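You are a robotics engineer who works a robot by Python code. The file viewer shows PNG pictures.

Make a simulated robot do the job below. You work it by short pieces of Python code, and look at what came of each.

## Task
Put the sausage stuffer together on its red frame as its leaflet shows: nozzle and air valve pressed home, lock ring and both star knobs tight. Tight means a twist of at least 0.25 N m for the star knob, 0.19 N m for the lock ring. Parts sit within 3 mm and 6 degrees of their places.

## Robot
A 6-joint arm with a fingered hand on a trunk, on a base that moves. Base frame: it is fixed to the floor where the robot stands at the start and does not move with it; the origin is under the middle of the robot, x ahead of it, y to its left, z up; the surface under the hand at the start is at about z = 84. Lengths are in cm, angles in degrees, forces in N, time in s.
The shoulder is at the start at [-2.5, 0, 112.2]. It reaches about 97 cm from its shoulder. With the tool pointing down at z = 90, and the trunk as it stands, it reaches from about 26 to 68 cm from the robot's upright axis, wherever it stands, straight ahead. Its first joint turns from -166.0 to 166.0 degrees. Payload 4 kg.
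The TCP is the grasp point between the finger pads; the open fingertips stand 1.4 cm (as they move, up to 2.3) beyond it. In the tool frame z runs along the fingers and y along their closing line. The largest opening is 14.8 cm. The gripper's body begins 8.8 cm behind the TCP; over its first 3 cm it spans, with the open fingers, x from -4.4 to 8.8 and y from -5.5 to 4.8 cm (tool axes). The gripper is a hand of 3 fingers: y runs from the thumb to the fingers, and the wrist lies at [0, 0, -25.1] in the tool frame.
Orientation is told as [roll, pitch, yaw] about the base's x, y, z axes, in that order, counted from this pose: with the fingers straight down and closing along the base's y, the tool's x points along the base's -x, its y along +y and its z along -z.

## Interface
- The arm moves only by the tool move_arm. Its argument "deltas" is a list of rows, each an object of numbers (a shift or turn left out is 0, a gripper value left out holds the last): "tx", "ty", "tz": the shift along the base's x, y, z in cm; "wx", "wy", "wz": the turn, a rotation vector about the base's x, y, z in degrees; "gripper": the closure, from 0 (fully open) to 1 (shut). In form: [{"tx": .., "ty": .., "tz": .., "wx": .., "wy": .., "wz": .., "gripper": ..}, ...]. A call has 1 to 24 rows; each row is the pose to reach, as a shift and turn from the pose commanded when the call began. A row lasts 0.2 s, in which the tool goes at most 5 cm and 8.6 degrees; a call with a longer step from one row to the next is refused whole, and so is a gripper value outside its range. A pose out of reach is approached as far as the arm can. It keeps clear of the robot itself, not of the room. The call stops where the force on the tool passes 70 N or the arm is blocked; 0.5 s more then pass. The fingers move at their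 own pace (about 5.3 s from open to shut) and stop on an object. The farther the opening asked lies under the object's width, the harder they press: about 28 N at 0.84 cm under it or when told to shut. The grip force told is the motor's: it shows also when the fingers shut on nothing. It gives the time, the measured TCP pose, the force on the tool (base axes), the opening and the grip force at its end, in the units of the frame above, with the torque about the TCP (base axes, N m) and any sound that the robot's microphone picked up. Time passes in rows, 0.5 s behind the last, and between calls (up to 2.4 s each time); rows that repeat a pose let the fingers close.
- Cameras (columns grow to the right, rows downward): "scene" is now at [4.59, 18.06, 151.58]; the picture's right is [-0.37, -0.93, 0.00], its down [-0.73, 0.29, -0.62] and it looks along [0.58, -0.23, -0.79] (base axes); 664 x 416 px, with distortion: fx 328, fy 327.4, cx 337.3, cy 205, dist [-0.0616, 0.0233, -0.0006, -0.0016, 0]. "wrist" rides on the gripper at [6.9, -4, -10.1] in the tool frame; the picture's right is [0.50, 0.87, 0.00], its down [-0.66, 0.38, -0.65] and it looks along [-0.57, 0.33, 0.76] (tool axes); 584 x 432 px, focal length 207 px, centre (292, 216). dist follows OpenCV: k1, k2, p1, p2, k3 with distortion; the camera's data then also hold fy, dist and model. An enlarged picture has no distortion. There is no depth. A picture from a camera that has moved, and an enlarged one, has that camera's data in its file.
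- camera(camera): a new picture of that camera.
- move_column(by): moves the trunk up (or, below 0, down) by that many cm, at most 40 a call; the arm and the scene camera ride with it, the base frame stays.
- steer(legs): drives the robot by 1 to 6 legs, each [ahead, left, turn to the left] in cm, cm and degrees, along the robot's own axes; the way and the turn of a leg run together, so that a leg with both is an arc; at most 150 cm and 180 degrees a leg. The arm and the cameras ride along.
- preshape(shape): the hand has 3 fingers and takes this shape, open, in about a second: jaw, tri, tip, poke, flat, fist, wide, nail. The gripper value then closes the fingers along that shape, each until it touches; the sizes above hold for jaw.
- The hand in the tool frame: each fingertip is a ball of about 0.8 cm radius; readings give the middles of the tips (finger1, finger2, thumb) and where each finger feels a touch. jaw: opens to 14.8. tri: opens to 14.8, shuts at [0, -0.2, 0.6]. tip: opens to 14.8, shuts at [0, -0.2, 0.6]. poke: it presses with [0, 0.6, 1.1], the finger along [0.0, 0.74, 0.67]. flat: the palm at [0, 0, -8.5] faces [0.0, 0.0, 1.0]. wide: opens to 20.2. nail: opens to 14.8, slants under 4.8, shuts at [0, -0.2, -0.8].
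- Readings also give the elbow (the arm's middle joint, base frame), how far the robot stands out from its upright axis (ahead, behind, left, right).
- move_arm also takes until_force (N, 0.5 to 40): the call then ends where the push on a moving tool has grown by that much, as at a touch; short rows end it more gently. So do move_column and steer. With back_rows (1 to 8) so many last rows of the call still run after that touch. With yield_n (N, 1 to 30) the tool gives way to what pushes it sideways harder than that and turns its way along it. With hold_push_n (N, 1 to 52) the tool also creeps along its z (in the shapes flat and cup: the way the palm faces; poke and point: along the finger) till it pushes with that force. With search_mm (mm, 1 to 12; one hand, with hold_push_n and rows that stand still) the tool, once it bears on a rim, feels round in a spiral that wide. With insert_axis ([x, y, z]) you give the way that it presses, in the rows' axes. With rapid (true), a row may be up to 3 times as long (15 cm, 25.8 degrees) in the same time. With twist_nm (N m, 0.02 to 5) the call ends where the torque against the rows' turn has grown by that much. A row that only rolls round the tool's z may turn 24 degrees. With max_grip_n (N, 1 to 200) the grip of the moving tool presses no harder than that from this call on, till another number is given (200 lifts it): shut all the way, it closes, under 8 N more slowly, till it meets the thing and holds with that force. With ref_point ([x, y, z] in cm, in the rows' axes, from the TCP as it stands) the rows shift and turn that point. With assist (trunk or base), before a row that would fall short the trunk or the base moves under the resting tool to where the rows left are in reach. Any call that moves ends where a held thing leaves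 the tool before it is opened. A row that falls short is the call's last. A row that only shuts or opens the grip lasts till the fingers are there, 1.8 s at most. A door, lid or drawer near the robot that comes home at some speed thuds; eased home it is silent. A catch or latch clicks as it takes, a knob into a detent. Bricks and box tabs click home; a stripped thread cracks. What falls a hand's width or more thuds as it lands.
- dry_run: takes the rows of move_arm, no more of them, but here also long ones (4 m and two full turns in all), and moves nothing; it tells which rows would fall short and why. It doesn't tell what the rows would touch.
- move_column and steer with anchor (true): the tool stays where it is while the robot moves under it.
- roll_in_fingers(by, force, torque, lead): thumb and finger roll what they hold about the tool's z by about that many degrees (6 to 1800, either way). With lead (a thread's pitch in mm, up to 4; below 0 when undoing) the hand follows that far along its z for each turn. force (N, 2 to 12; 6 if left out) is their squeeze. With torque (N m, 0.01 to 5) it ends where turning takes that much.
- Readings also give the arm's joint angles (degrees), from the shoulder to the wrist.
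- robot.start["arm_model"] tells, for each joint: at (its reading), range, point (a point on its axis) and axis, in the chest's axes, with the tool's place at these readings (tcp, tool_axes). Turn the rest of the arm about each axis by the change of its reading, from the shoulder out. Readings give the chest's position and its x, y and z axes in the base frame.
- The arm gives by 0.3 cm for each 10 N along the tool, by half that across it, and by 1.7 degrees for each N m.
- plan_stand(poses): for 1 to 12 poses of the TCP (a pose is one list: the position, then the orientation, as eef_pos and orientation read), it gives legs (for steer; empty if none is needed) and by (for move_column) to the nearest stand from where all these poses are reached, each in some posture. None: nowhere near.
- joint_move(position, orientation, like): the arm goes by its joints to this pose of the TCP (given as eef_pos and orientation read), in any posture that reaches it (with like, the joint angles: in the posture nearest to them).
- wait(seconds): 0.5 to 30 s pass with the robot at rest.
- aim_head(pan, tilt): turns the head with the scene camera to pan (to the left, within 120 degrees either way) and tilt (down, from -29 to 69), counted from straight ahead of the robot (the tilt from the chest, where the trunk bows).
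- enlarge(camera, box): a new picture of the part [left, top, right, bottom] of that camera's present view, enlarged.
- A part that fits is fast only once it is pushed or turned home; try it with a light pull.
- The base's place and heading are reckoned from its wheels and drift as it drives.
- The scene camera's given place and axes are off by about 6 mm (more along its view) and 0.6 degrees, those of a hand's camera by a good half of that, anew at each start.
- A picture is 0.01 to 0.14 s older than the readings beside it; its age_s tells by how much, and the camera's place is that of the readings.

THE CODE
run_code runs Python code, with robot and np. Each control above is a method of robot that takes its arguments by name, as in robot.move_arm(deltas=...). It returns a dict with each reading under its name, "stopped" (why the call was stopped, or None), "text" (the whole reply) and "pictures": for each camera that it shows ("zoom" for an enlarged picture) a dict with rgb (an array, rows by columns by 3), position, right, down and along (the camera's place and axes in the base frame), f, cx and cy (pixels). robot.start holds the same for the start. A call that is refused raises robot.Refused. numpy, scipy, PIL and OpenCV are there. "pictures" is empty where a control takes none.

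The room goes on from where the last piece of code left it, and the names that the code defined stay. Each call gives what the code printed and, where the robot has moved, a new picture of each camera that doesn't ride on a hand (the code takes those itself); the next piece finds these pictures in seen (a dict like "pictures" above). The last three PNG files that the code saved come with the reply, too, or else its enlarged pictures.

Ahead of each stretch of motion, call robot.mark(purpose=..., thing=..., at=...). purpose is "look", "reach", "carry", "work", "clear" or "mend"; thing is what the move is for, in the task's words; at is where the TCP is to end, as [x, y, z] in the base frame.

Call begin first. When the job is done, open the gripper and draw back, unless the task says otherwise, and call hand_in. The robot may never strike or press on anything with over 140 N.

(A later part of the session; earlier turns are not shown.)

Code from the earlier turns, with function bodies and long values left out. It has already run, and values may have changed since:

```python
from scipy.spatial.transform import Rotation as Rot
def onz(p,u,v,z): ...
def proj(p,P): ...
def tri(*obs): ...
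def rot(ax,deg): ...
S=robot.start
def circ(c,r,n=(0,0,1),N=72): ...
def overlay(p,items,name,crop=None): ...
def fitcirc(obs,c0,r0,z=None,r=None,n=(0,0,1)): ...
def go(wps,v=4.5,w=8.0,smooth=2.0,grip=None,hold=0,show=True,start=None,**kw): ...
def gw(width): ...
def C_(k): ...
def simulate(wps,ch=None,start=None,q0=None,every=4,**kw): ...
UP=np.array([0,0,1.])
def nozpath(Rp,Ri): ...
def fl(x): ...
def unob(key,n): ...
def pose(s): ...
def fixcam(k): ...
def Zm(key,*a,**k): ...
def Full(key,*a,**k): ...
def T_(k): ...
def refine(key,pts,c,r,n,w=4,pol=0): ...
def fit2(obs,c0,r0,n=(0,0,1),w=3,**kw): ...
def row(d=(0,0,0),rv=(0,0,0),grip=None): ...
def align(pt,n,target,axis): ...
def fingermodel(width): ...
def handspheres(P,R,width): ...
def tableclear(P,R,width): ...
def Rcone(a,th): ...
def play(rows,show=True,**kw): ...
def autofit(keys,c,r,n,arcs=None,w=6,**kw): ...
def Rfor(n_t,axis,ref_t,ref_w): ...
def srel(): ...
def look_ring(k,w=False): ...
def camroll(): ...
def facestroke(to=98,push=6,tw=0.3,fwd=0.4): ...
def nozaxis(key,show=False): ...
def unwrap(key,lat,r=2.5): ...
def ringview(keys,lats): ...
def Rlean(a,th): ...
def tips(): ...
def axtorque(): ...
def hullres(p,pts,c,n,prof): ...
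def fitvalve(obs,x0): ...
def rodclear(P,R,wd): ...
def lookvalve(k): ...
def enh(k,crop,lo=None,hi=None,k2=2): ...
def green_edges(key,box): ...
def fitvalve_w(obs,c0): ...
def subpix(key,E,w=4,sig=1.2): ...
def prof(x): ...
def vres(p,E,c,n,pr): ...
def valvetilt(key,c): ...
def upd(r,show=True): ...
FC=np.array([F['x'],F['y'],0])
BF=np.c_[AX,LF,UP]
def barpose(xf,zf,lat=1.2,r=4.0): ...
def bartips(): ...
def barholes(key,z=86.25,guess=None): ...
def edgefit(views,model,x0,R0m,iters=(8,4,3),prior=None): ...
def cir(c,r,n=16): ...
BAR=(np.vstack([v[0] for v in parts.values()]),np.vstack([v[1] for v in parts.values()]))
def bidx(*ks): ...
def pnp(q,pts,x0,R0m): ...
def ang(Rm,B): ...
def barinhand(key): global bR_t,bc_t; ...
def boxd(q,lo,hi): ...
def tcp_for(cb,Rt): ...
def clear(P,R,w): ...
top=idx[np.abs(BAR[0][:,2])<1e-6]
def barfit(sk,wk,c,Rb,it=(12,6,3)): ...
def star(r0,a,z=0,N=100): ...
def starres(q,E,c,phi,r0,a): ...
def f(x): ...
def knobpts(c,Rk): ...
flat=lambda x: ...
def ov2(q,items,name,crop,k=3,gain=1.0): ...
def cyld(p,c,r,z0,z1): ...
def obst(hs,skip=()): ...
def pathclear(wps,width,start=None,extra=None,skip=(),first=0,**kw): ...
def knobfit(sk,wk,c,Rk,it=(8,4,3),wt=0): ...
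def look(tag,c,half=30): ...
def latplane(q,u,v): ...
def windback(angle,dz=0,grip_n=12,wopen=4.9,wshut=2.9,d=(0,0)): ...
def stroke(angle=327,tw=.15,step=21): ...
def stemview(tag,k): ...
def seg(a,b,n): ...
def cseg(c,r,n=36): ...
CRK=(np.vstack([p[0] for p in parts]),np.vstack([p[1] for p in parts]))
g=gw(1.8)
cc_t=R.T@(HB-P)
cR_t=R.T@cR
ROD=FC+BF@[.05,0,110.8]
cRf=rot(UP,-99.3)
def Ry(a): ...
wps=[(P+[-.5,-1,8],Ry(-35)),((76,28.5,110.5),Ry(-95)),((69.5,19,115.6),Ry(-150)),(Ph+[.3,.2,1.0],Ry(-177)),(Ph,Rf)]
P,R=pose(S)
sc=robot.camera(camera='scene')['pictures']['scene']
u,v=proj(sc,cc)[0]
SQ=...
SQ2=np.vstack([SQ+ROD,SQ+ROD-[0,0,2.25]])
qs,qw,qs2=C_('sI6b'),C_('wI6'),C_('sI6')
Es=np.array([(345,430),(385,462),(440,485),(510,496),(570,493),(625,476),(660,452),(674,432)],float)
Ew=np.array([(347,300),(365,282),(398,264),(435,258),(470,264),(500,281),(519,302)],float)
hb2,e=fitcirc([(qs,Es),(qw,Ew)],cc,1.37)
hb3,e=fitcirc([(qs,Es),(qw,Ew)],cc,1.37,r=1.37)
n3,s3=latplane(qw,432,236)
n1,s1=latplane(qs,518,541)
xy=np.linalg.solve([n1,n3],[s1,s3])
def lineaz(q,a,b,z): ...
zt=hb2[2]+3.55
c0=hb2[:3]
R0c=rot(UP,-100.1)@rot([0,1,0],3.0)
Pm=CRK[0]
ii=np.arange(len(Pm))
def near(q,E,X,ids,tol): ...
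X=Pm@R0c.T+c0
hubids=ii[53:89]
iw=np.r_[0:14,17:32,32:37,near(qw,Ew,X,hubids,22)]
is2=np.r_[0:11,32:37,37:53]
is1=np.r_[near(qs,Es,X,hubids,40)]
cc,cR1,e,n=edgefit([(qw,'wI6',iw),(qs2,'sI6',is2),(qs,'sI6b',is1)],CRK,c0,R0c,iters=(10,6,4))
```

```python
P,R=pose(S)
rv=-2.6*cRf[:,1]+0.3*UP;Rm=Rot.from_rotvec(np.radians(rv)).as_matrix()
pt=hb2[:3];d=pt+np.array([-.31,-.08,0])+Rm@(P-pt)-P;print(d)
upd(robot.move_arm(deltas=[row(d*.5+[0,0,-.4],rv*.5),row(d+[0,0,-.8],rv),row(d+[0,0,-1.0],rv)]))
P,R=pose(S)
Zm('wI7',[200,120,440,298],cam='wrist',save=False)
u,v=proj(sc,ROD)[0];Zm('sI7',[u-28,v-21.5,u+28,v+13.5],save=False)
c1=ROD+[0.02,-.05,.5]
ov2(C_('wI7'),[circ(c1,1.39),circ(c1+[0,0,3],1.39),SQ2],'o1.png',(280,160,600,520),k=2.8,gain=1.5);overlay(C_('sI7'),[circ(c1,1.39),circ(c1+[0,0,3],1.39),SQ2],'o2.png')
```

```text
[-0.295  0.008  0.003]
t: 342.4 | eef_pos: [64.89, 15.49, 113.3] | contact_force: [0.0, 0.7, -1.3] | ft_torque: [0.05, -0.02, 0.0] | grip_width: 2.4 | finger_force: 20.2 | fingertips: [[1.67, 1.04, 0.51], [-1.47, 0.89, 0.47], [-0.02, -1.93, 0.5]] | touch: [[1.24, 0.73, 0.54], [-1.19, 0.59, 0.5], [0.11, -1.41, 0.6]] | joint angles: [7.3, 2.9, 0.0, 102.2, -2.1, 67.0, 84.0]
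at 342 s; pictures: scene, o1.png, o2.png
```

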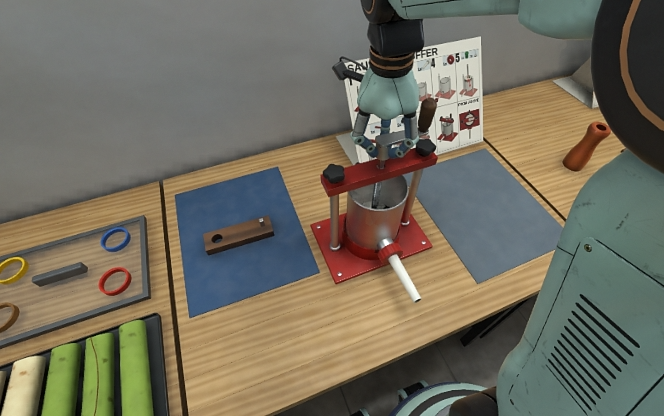

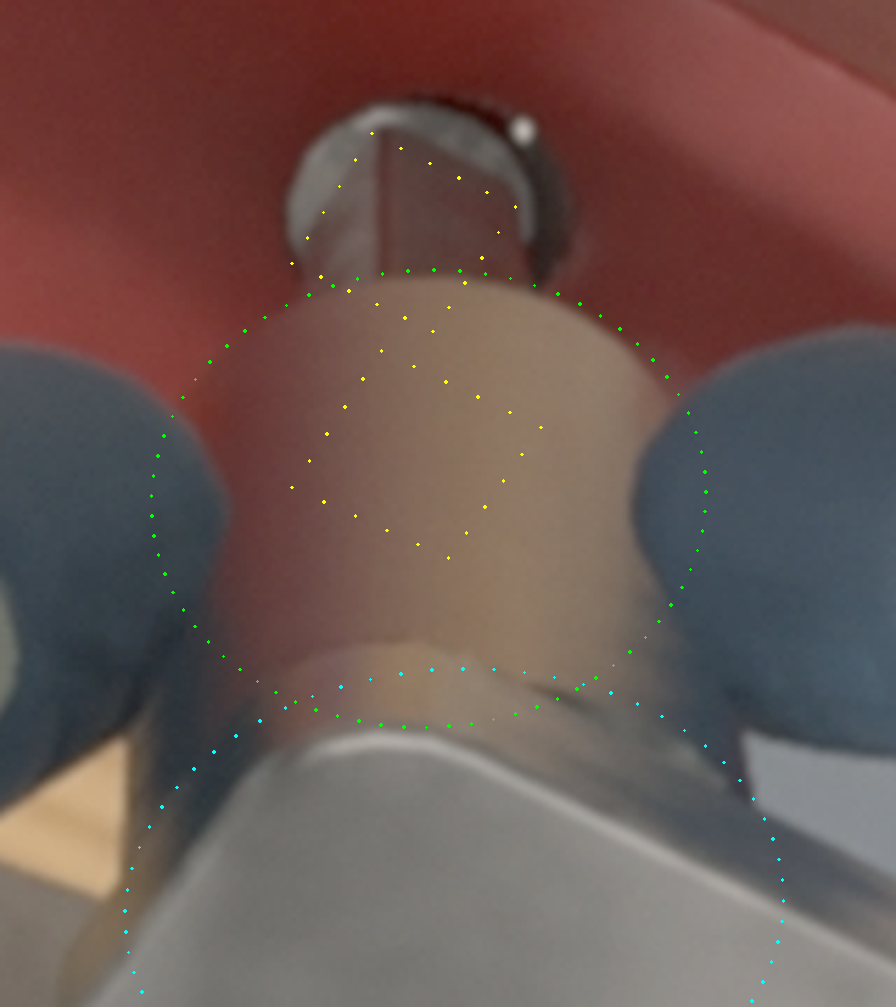

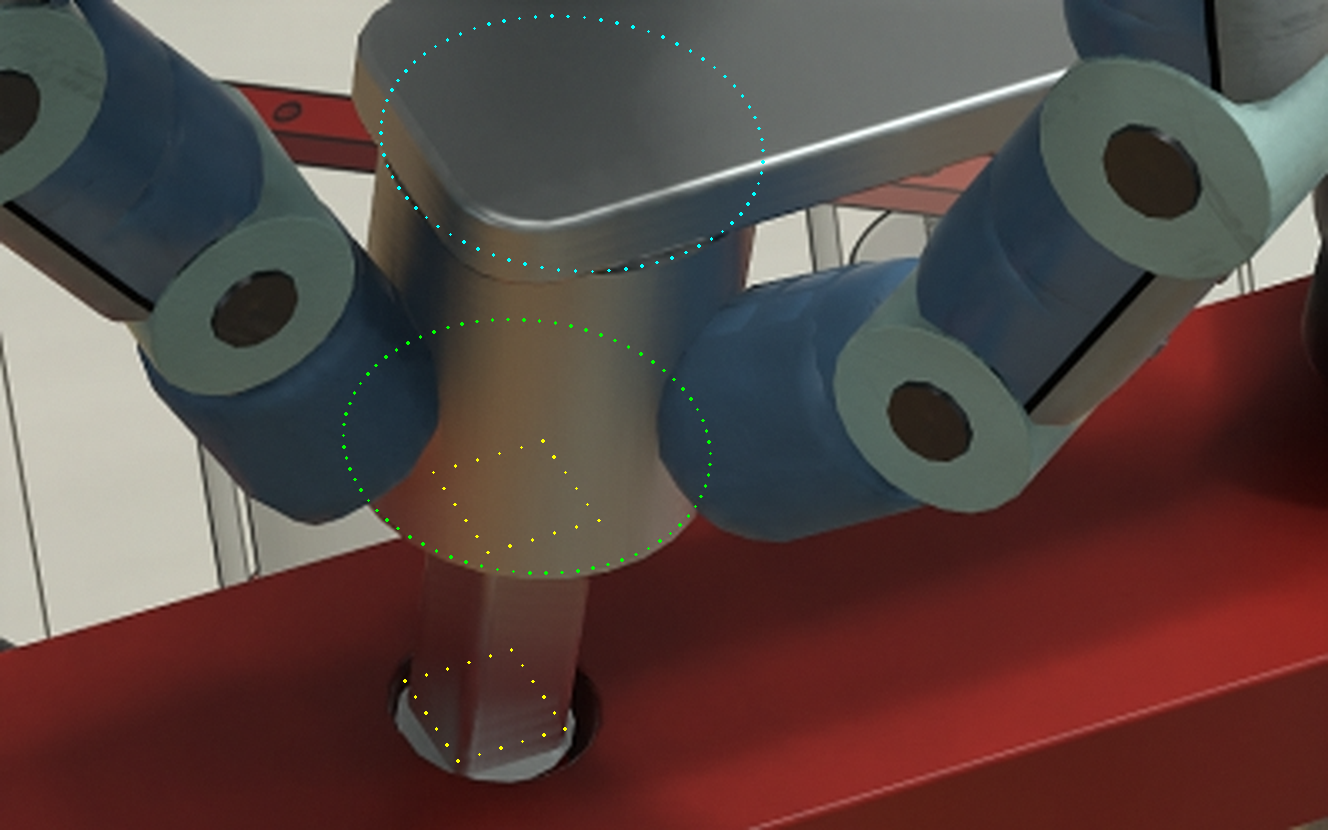

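```python
rv=0.8*cRf[:,1];Rm=Rot.from_rotvec(np.radians(rv)).as_matrix();d=c1+Rm@(P-c1)-P+[.01,0,0]
z0=P[2]
upd(robot.move_arm(deltas=[row(d+[0,0,-z],rv) for z in (.2,.4,.6,.8,1.05,1.35,1.65,1.95,2.25,2.5,2.7,2.9,3.1,3.25)],until_force=5))
P,R=pose(S);print(P[2]-z0)
Zm('wI8',[200,120,440,298],cam='wrist',save=False)
Zm('sI8',[u-28,v-15.5,u+28,v+19.5],save=False)
c2=c1+[0,0,P[2]-z0];print(c2)
ov2(C_('wI8'),[circ(c2,1.39),circ(c2+[0,0,3],1.39)],'o1.png',(0,0,1168,864),k=.8,gain=1.3);overlay(C_('sI8'),[circ(c2,1.39),circ(np.r_[c2[:2],108.5],1.39)],'o2.png')
```

```text
t: 345.7 | eef_pos: [64.96, 15.39, 110.66] | contact_force: [0.1, -0.3, 1.4] | ft_torque: [0.04, -0.01, 0.04] | grip_width: 2.46 | finger_force: 20.4 | fingertips: [[1.67, 1.04, 0.51], [-1.47, 0.89, 0.47], [-0.02, -1.93, 0.5]] | touch: [[1.33, 0.7, 0.57], [-1.18, 0.56, 0.51], [0.05, -1.41, 0.47]] | joint angles: [7.6, 4.2, 0.0, 105.4, -1.5, 62.4, 83.6] | stopped in row 14: the force on the tool changed by as much as was asked; the commanded pose now lies on the row's line, as far along as the tool got
-2.7413568857407995
[ 65.135  15.408 108.559]
at 346 s; pictures: scene, o1.png, o2.png
```

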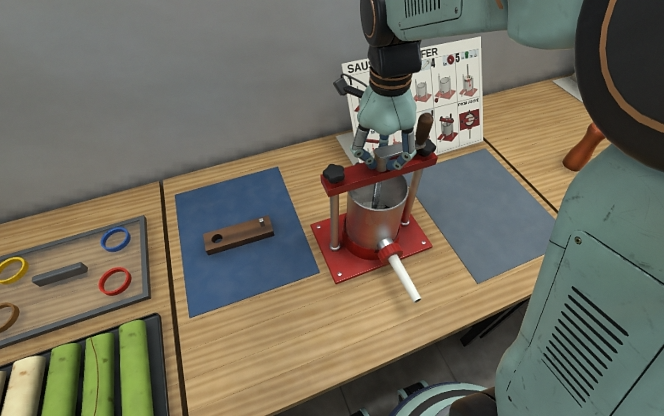

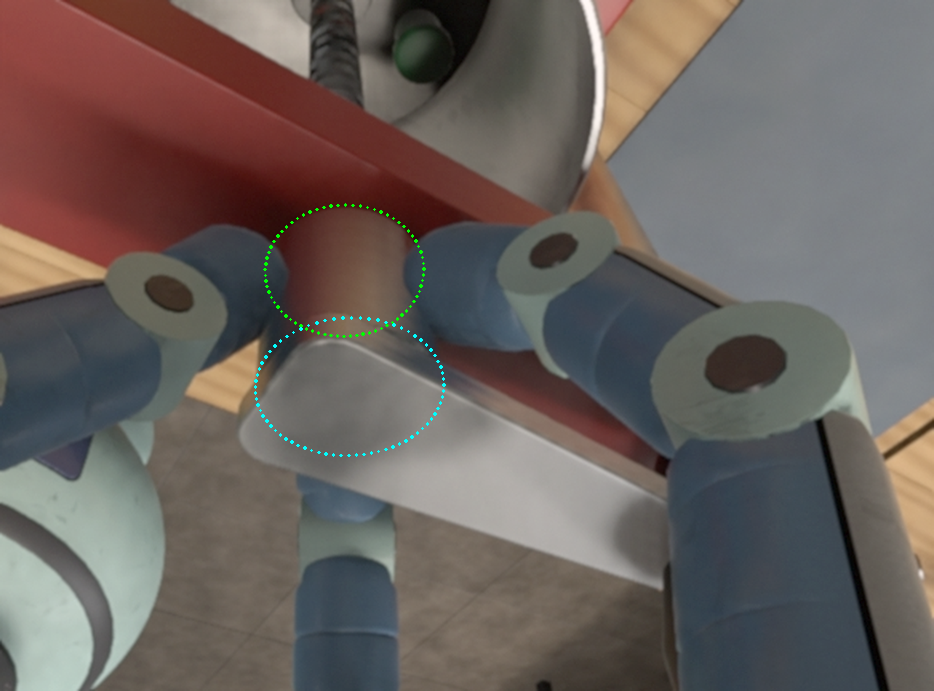

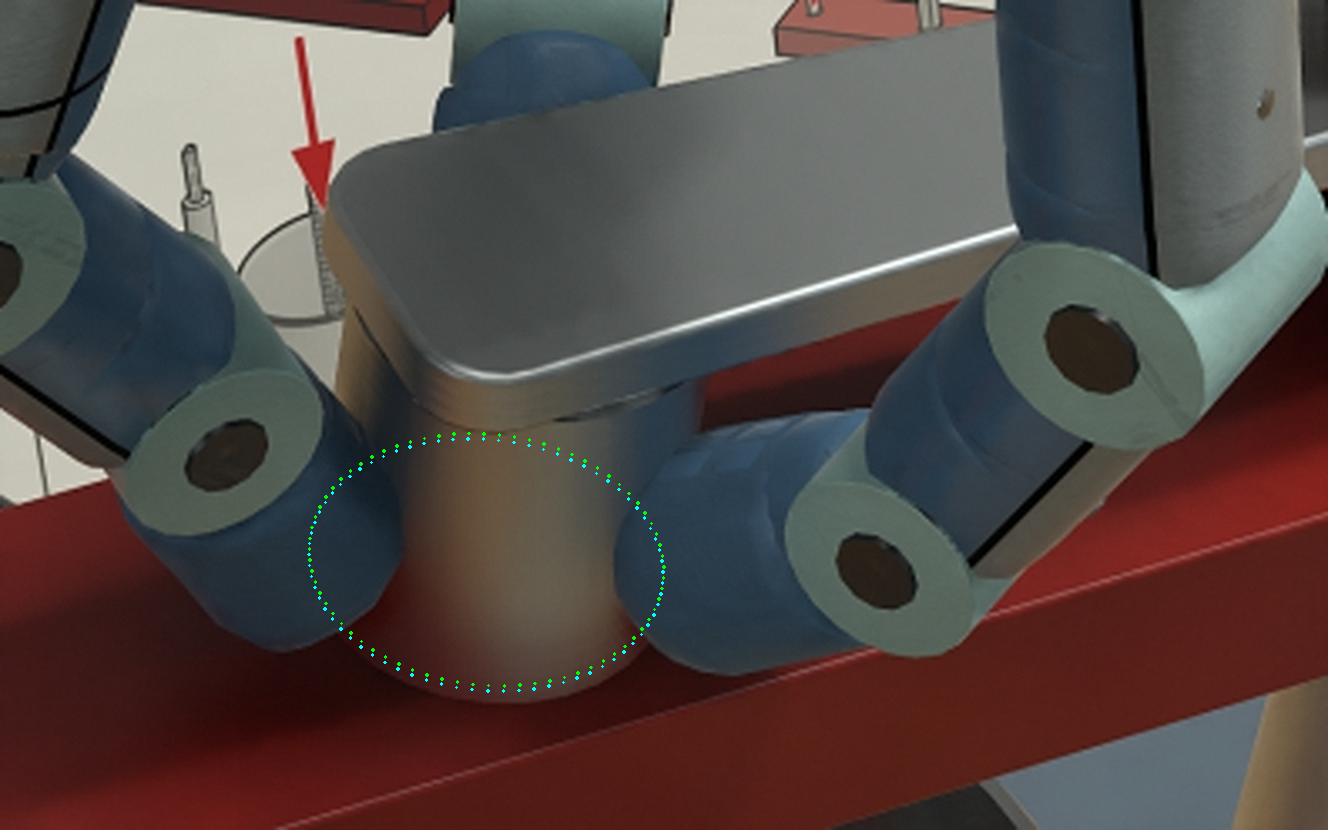

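```python
P,R=pose(S)
Pe=P+[-1,1.5,19]
robot.mark(purpose='clear',thing='crank',at=Pe.round(2).tolist())
upd(robot.move_arm(deltas=[row(grip=gw(5.6))]))
assert S['grip_width']>5.1 and S['finger_force']<2
wps=[(P+[0,0,7],None),(Pe,None)]
simulate(wps)
go(wps,v=3.5,smooth=2.5,grip=gw(7.5))
sc=robot.camera(camera='scene')['pictures']['scene']
u,v=proj(sc,FC+[0,0,110])[0];Zm('sJ1',[u-80,v-58,u+80,v+42])
u,v=proj(sc,FC+BF@[-10,0,90.4])[0];Zm('sJ2',[u-80,v-50,u+80,v+50])
Full('wJ1')
```

```text
t: 346.9 | eef_pos: [64.97, 15.41, 110.62] | contact_force: [0.9, -0.5, 0.1] | mean force: [-0.17, 0.01, 0.83] | ft_torque: [-0.02, 0.03, 0.0] | grip_width: 5.78 | finger_force: 0.1 | fingertips: [[3.1, 1.81, 0.57], [-3.07, 1.73, 0.64], [-0.03, -3.59, 0.53]] | joint angles: [7.8, 4.1, 0.0, 105.6, -0.9, 62.2, 83.1]
0 [ 64.9  15.4 111.5] [  8.   4. 104.  -1.  64.  83.] 0.0 wrist [ 65.  16. 137.] elbow [ 34.  26. 148.]
4 [ 64.2  16.4 126. ] [ 7. -1. 86. -1. 87. 83.] 0.0 wrist [ 64.  17. 151.] elbow [ 31.  26. 149.]
6 [ 63.9  16.9 129.6] [ 7. -1. 80. -1. 93. 84.] 0.0 wrist [ 64.  18. 155.] elbow [ 31.  26. 149.]
rows 7 worst 0.0 max dq 6.3
t: 349.0 | eef_pos: [63.73, 16.76, 129.48] | contact_force: [-0.4, 0.7, 0.5] | ft_torque: [0.02, -0.05, -0.03] | grip_width: 7.49 | finger_force: 0.0 | fingertips: [[3.94, 2.37, 0.6], [-3.93, 2.34, 0.5], [0.06, -4.43, 0.55]] | joint angles: [6.8, -1.0, 0.0, 80.2, -1.0, 92.6, 83.6]
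at 349 s; pictures: scene, sJ1.png, sJ2.png, wJ1.png
```

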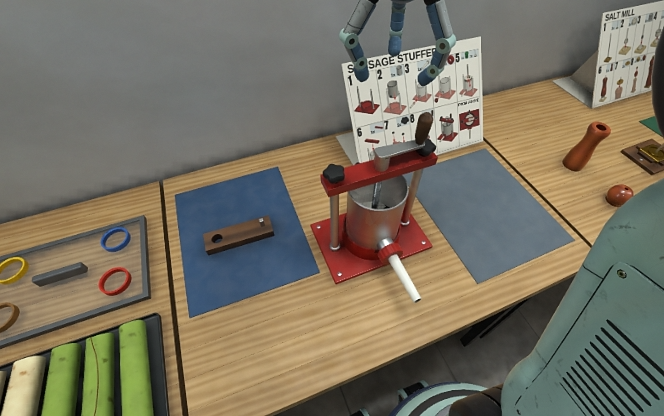

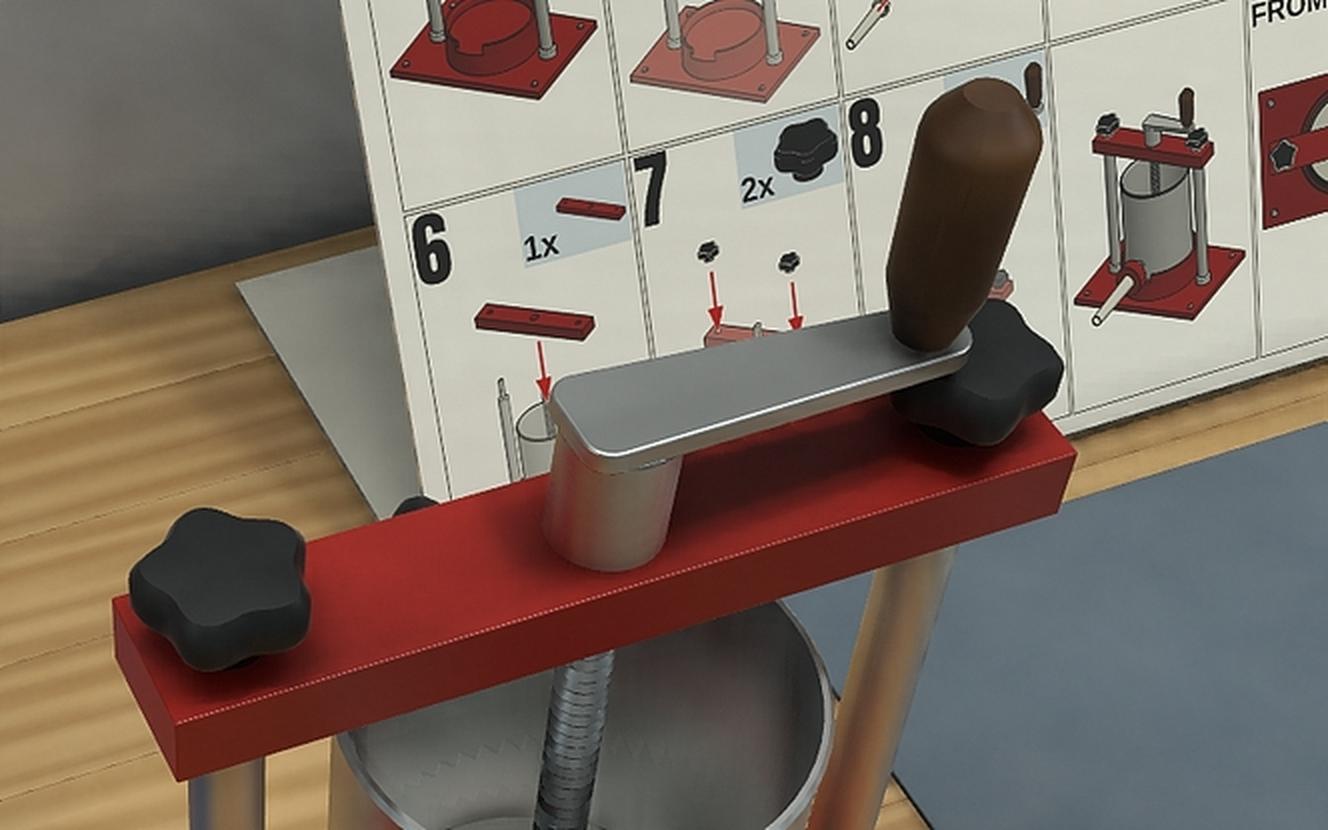

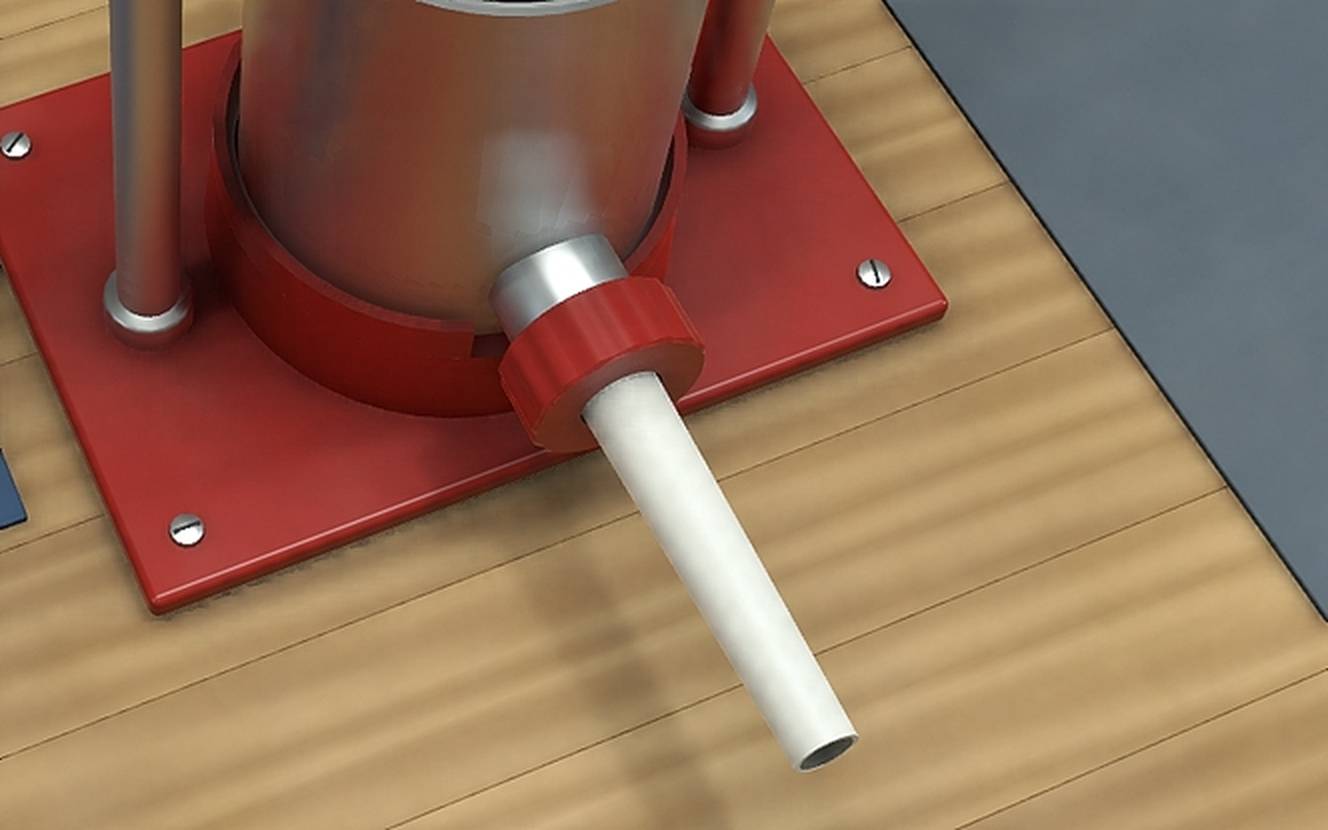

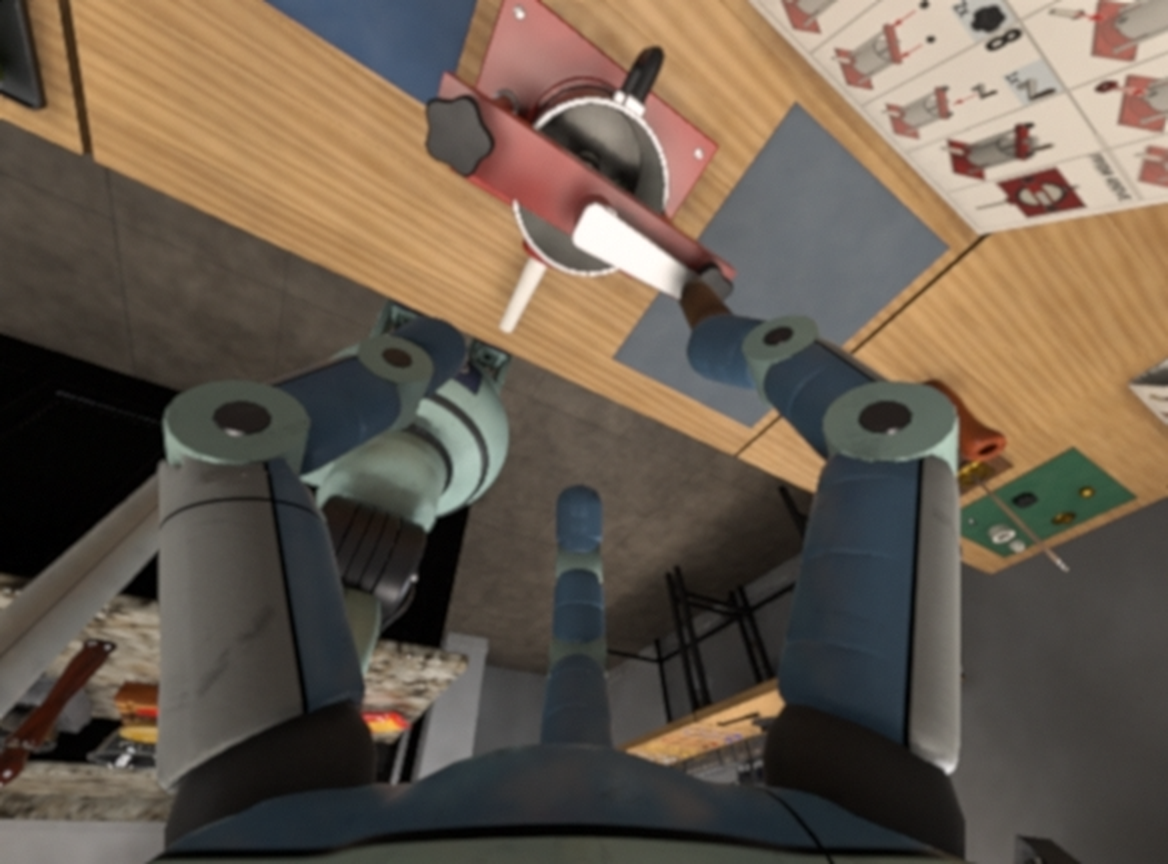

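```python
Zm('wJ2',[195,15,400,167],cam='wrist',save=False)
qs,qw=C_('sJ1'),C_('wJ2')
print('arm az scene',lineaz(qs,(572,375),(888,311),112.0),lineaz(qs,(630,455),(950,354),112.0))
c0=np.r_[ROD[:2],108.47];R0c=rot(UP,-99.3)@rot([0,1,0],2)
cc,cR1,e,n=edgefit([(qw,'wJ2',np.r_[0:32]),(qs,'sJ1',np.r_[0:32,near(qs,np.array([(548,540),(565,558),(590,569),(620,571),(650,560),(665,540)]),CRK[0]@R0c.T+c0,hubids,20)])],CRK,c0,R0c,iters=(10,6,4),prior=lambda x:[(x[3:]@R0c[:,0])*100])
print('crank',((cc-FC)@BF).round(2),ang(cR1,rot(UP,-99.02)),e,n)
cb,Rb,e,n=edgefit([(qw,'wJ2',top),(qs,'sJ1',top)],BAR,FC+[0,-.1,108.5],BF,iters=(6,3,3));print('bar',((cb-FC)@BF).round(2),ang(Rb,BF),e,n)
tip=onz(C_('sJ2'),829,752,90.4);t=(tip-FC)@BF;print('nozzle tip',t.round(2),'az off',np.degrees(np.arctan2(t[1],-t[0])).round(1))
overlay(qw,[CRK[0]@cR1.T+cc,BAR[0][top]@Rb.T+cb,circ(FC+[0,0,103],5.4),[tip]],'o1.png');overlay(qs,[CRK[0]@cR1.T+cc,BAR[0][top]@Rb.T+cb,circ(FC+[0,0,103],5.4)],'o2.png')
u,v=proj(sc,FC+[0,0,99])[0];Zm('sJ3',[u-40,v-25,u+40,v+25])
```

```text
arm az scene -104.78427180751135 -97.547159412568
crank [ -0.08   0.05 108.54] [-1.04  2.57 -0.1 ] 0.19 67
bar [  0.    -0.05 108.55] [ 0.22  0.73 -0.17] 0.36 99
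nozzle tip [-20.19  -0.14  90.4 ] az off -0.4
at 349 s; pictures: o1.png, o2.png, sJ3.png
```

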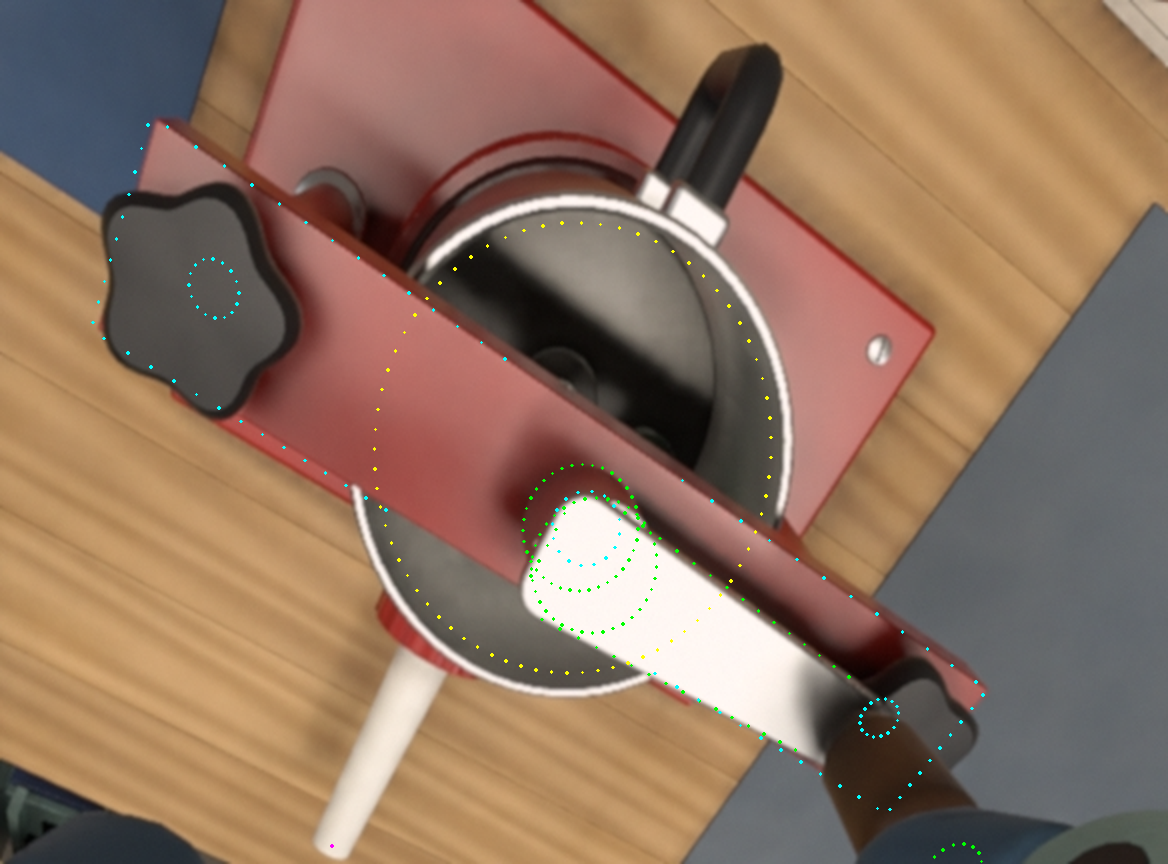

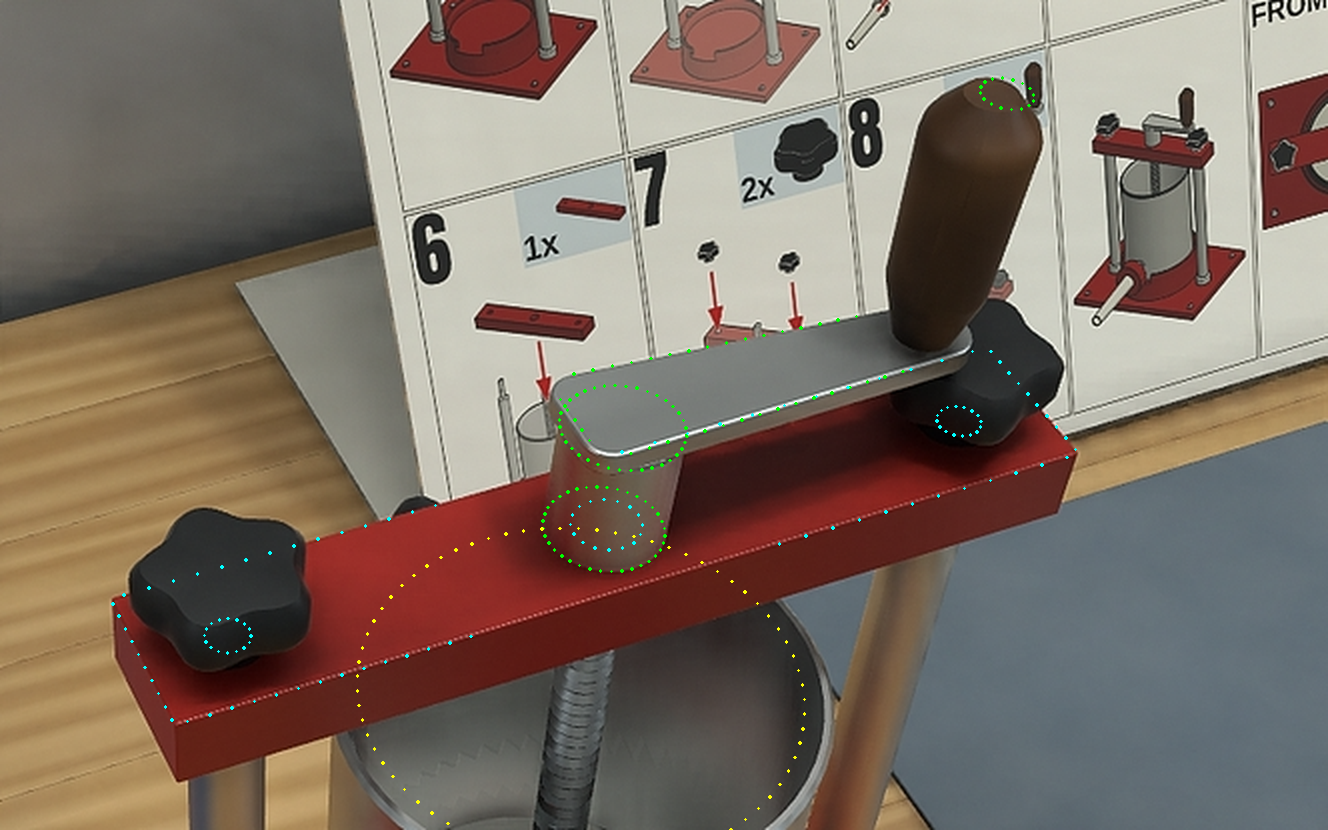

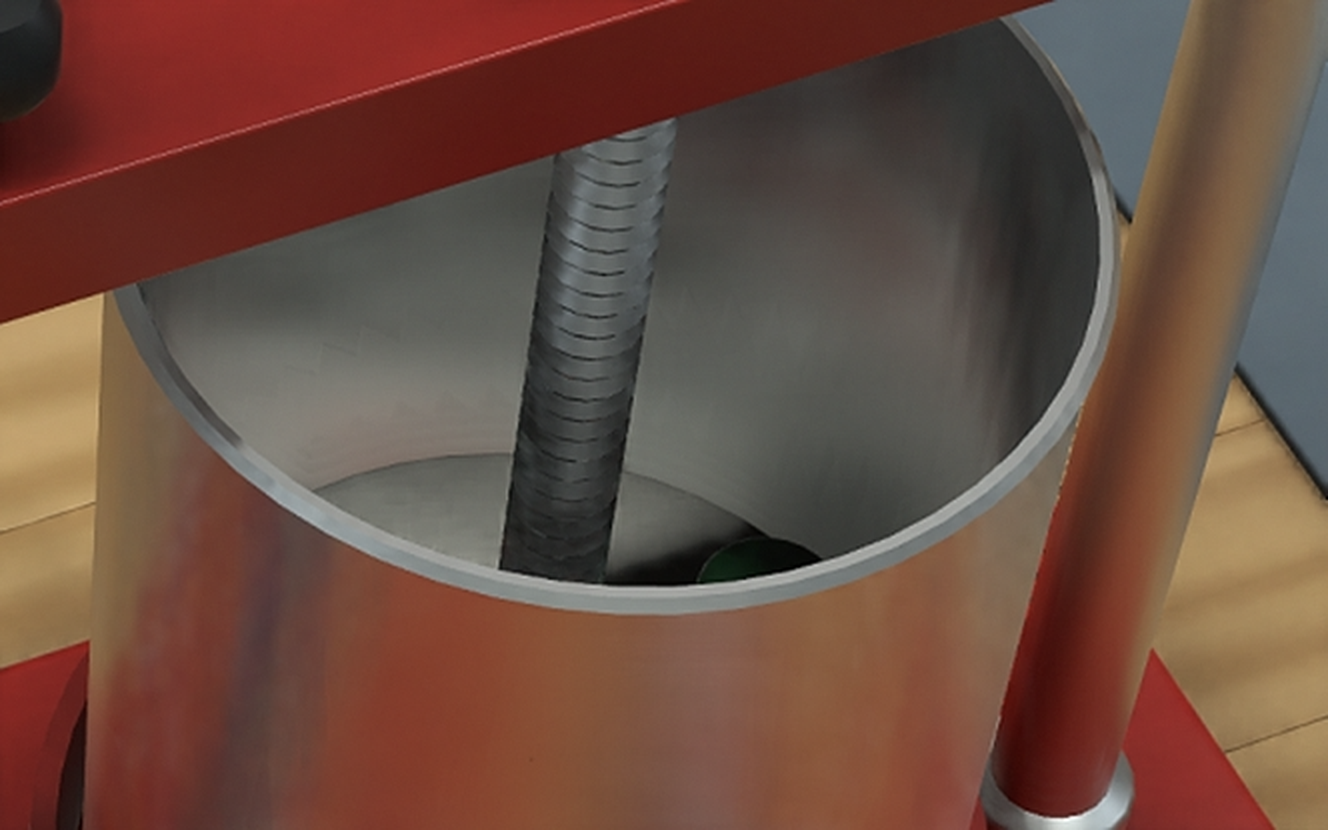

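Request:
hand_in()

```text
Handed in.
```

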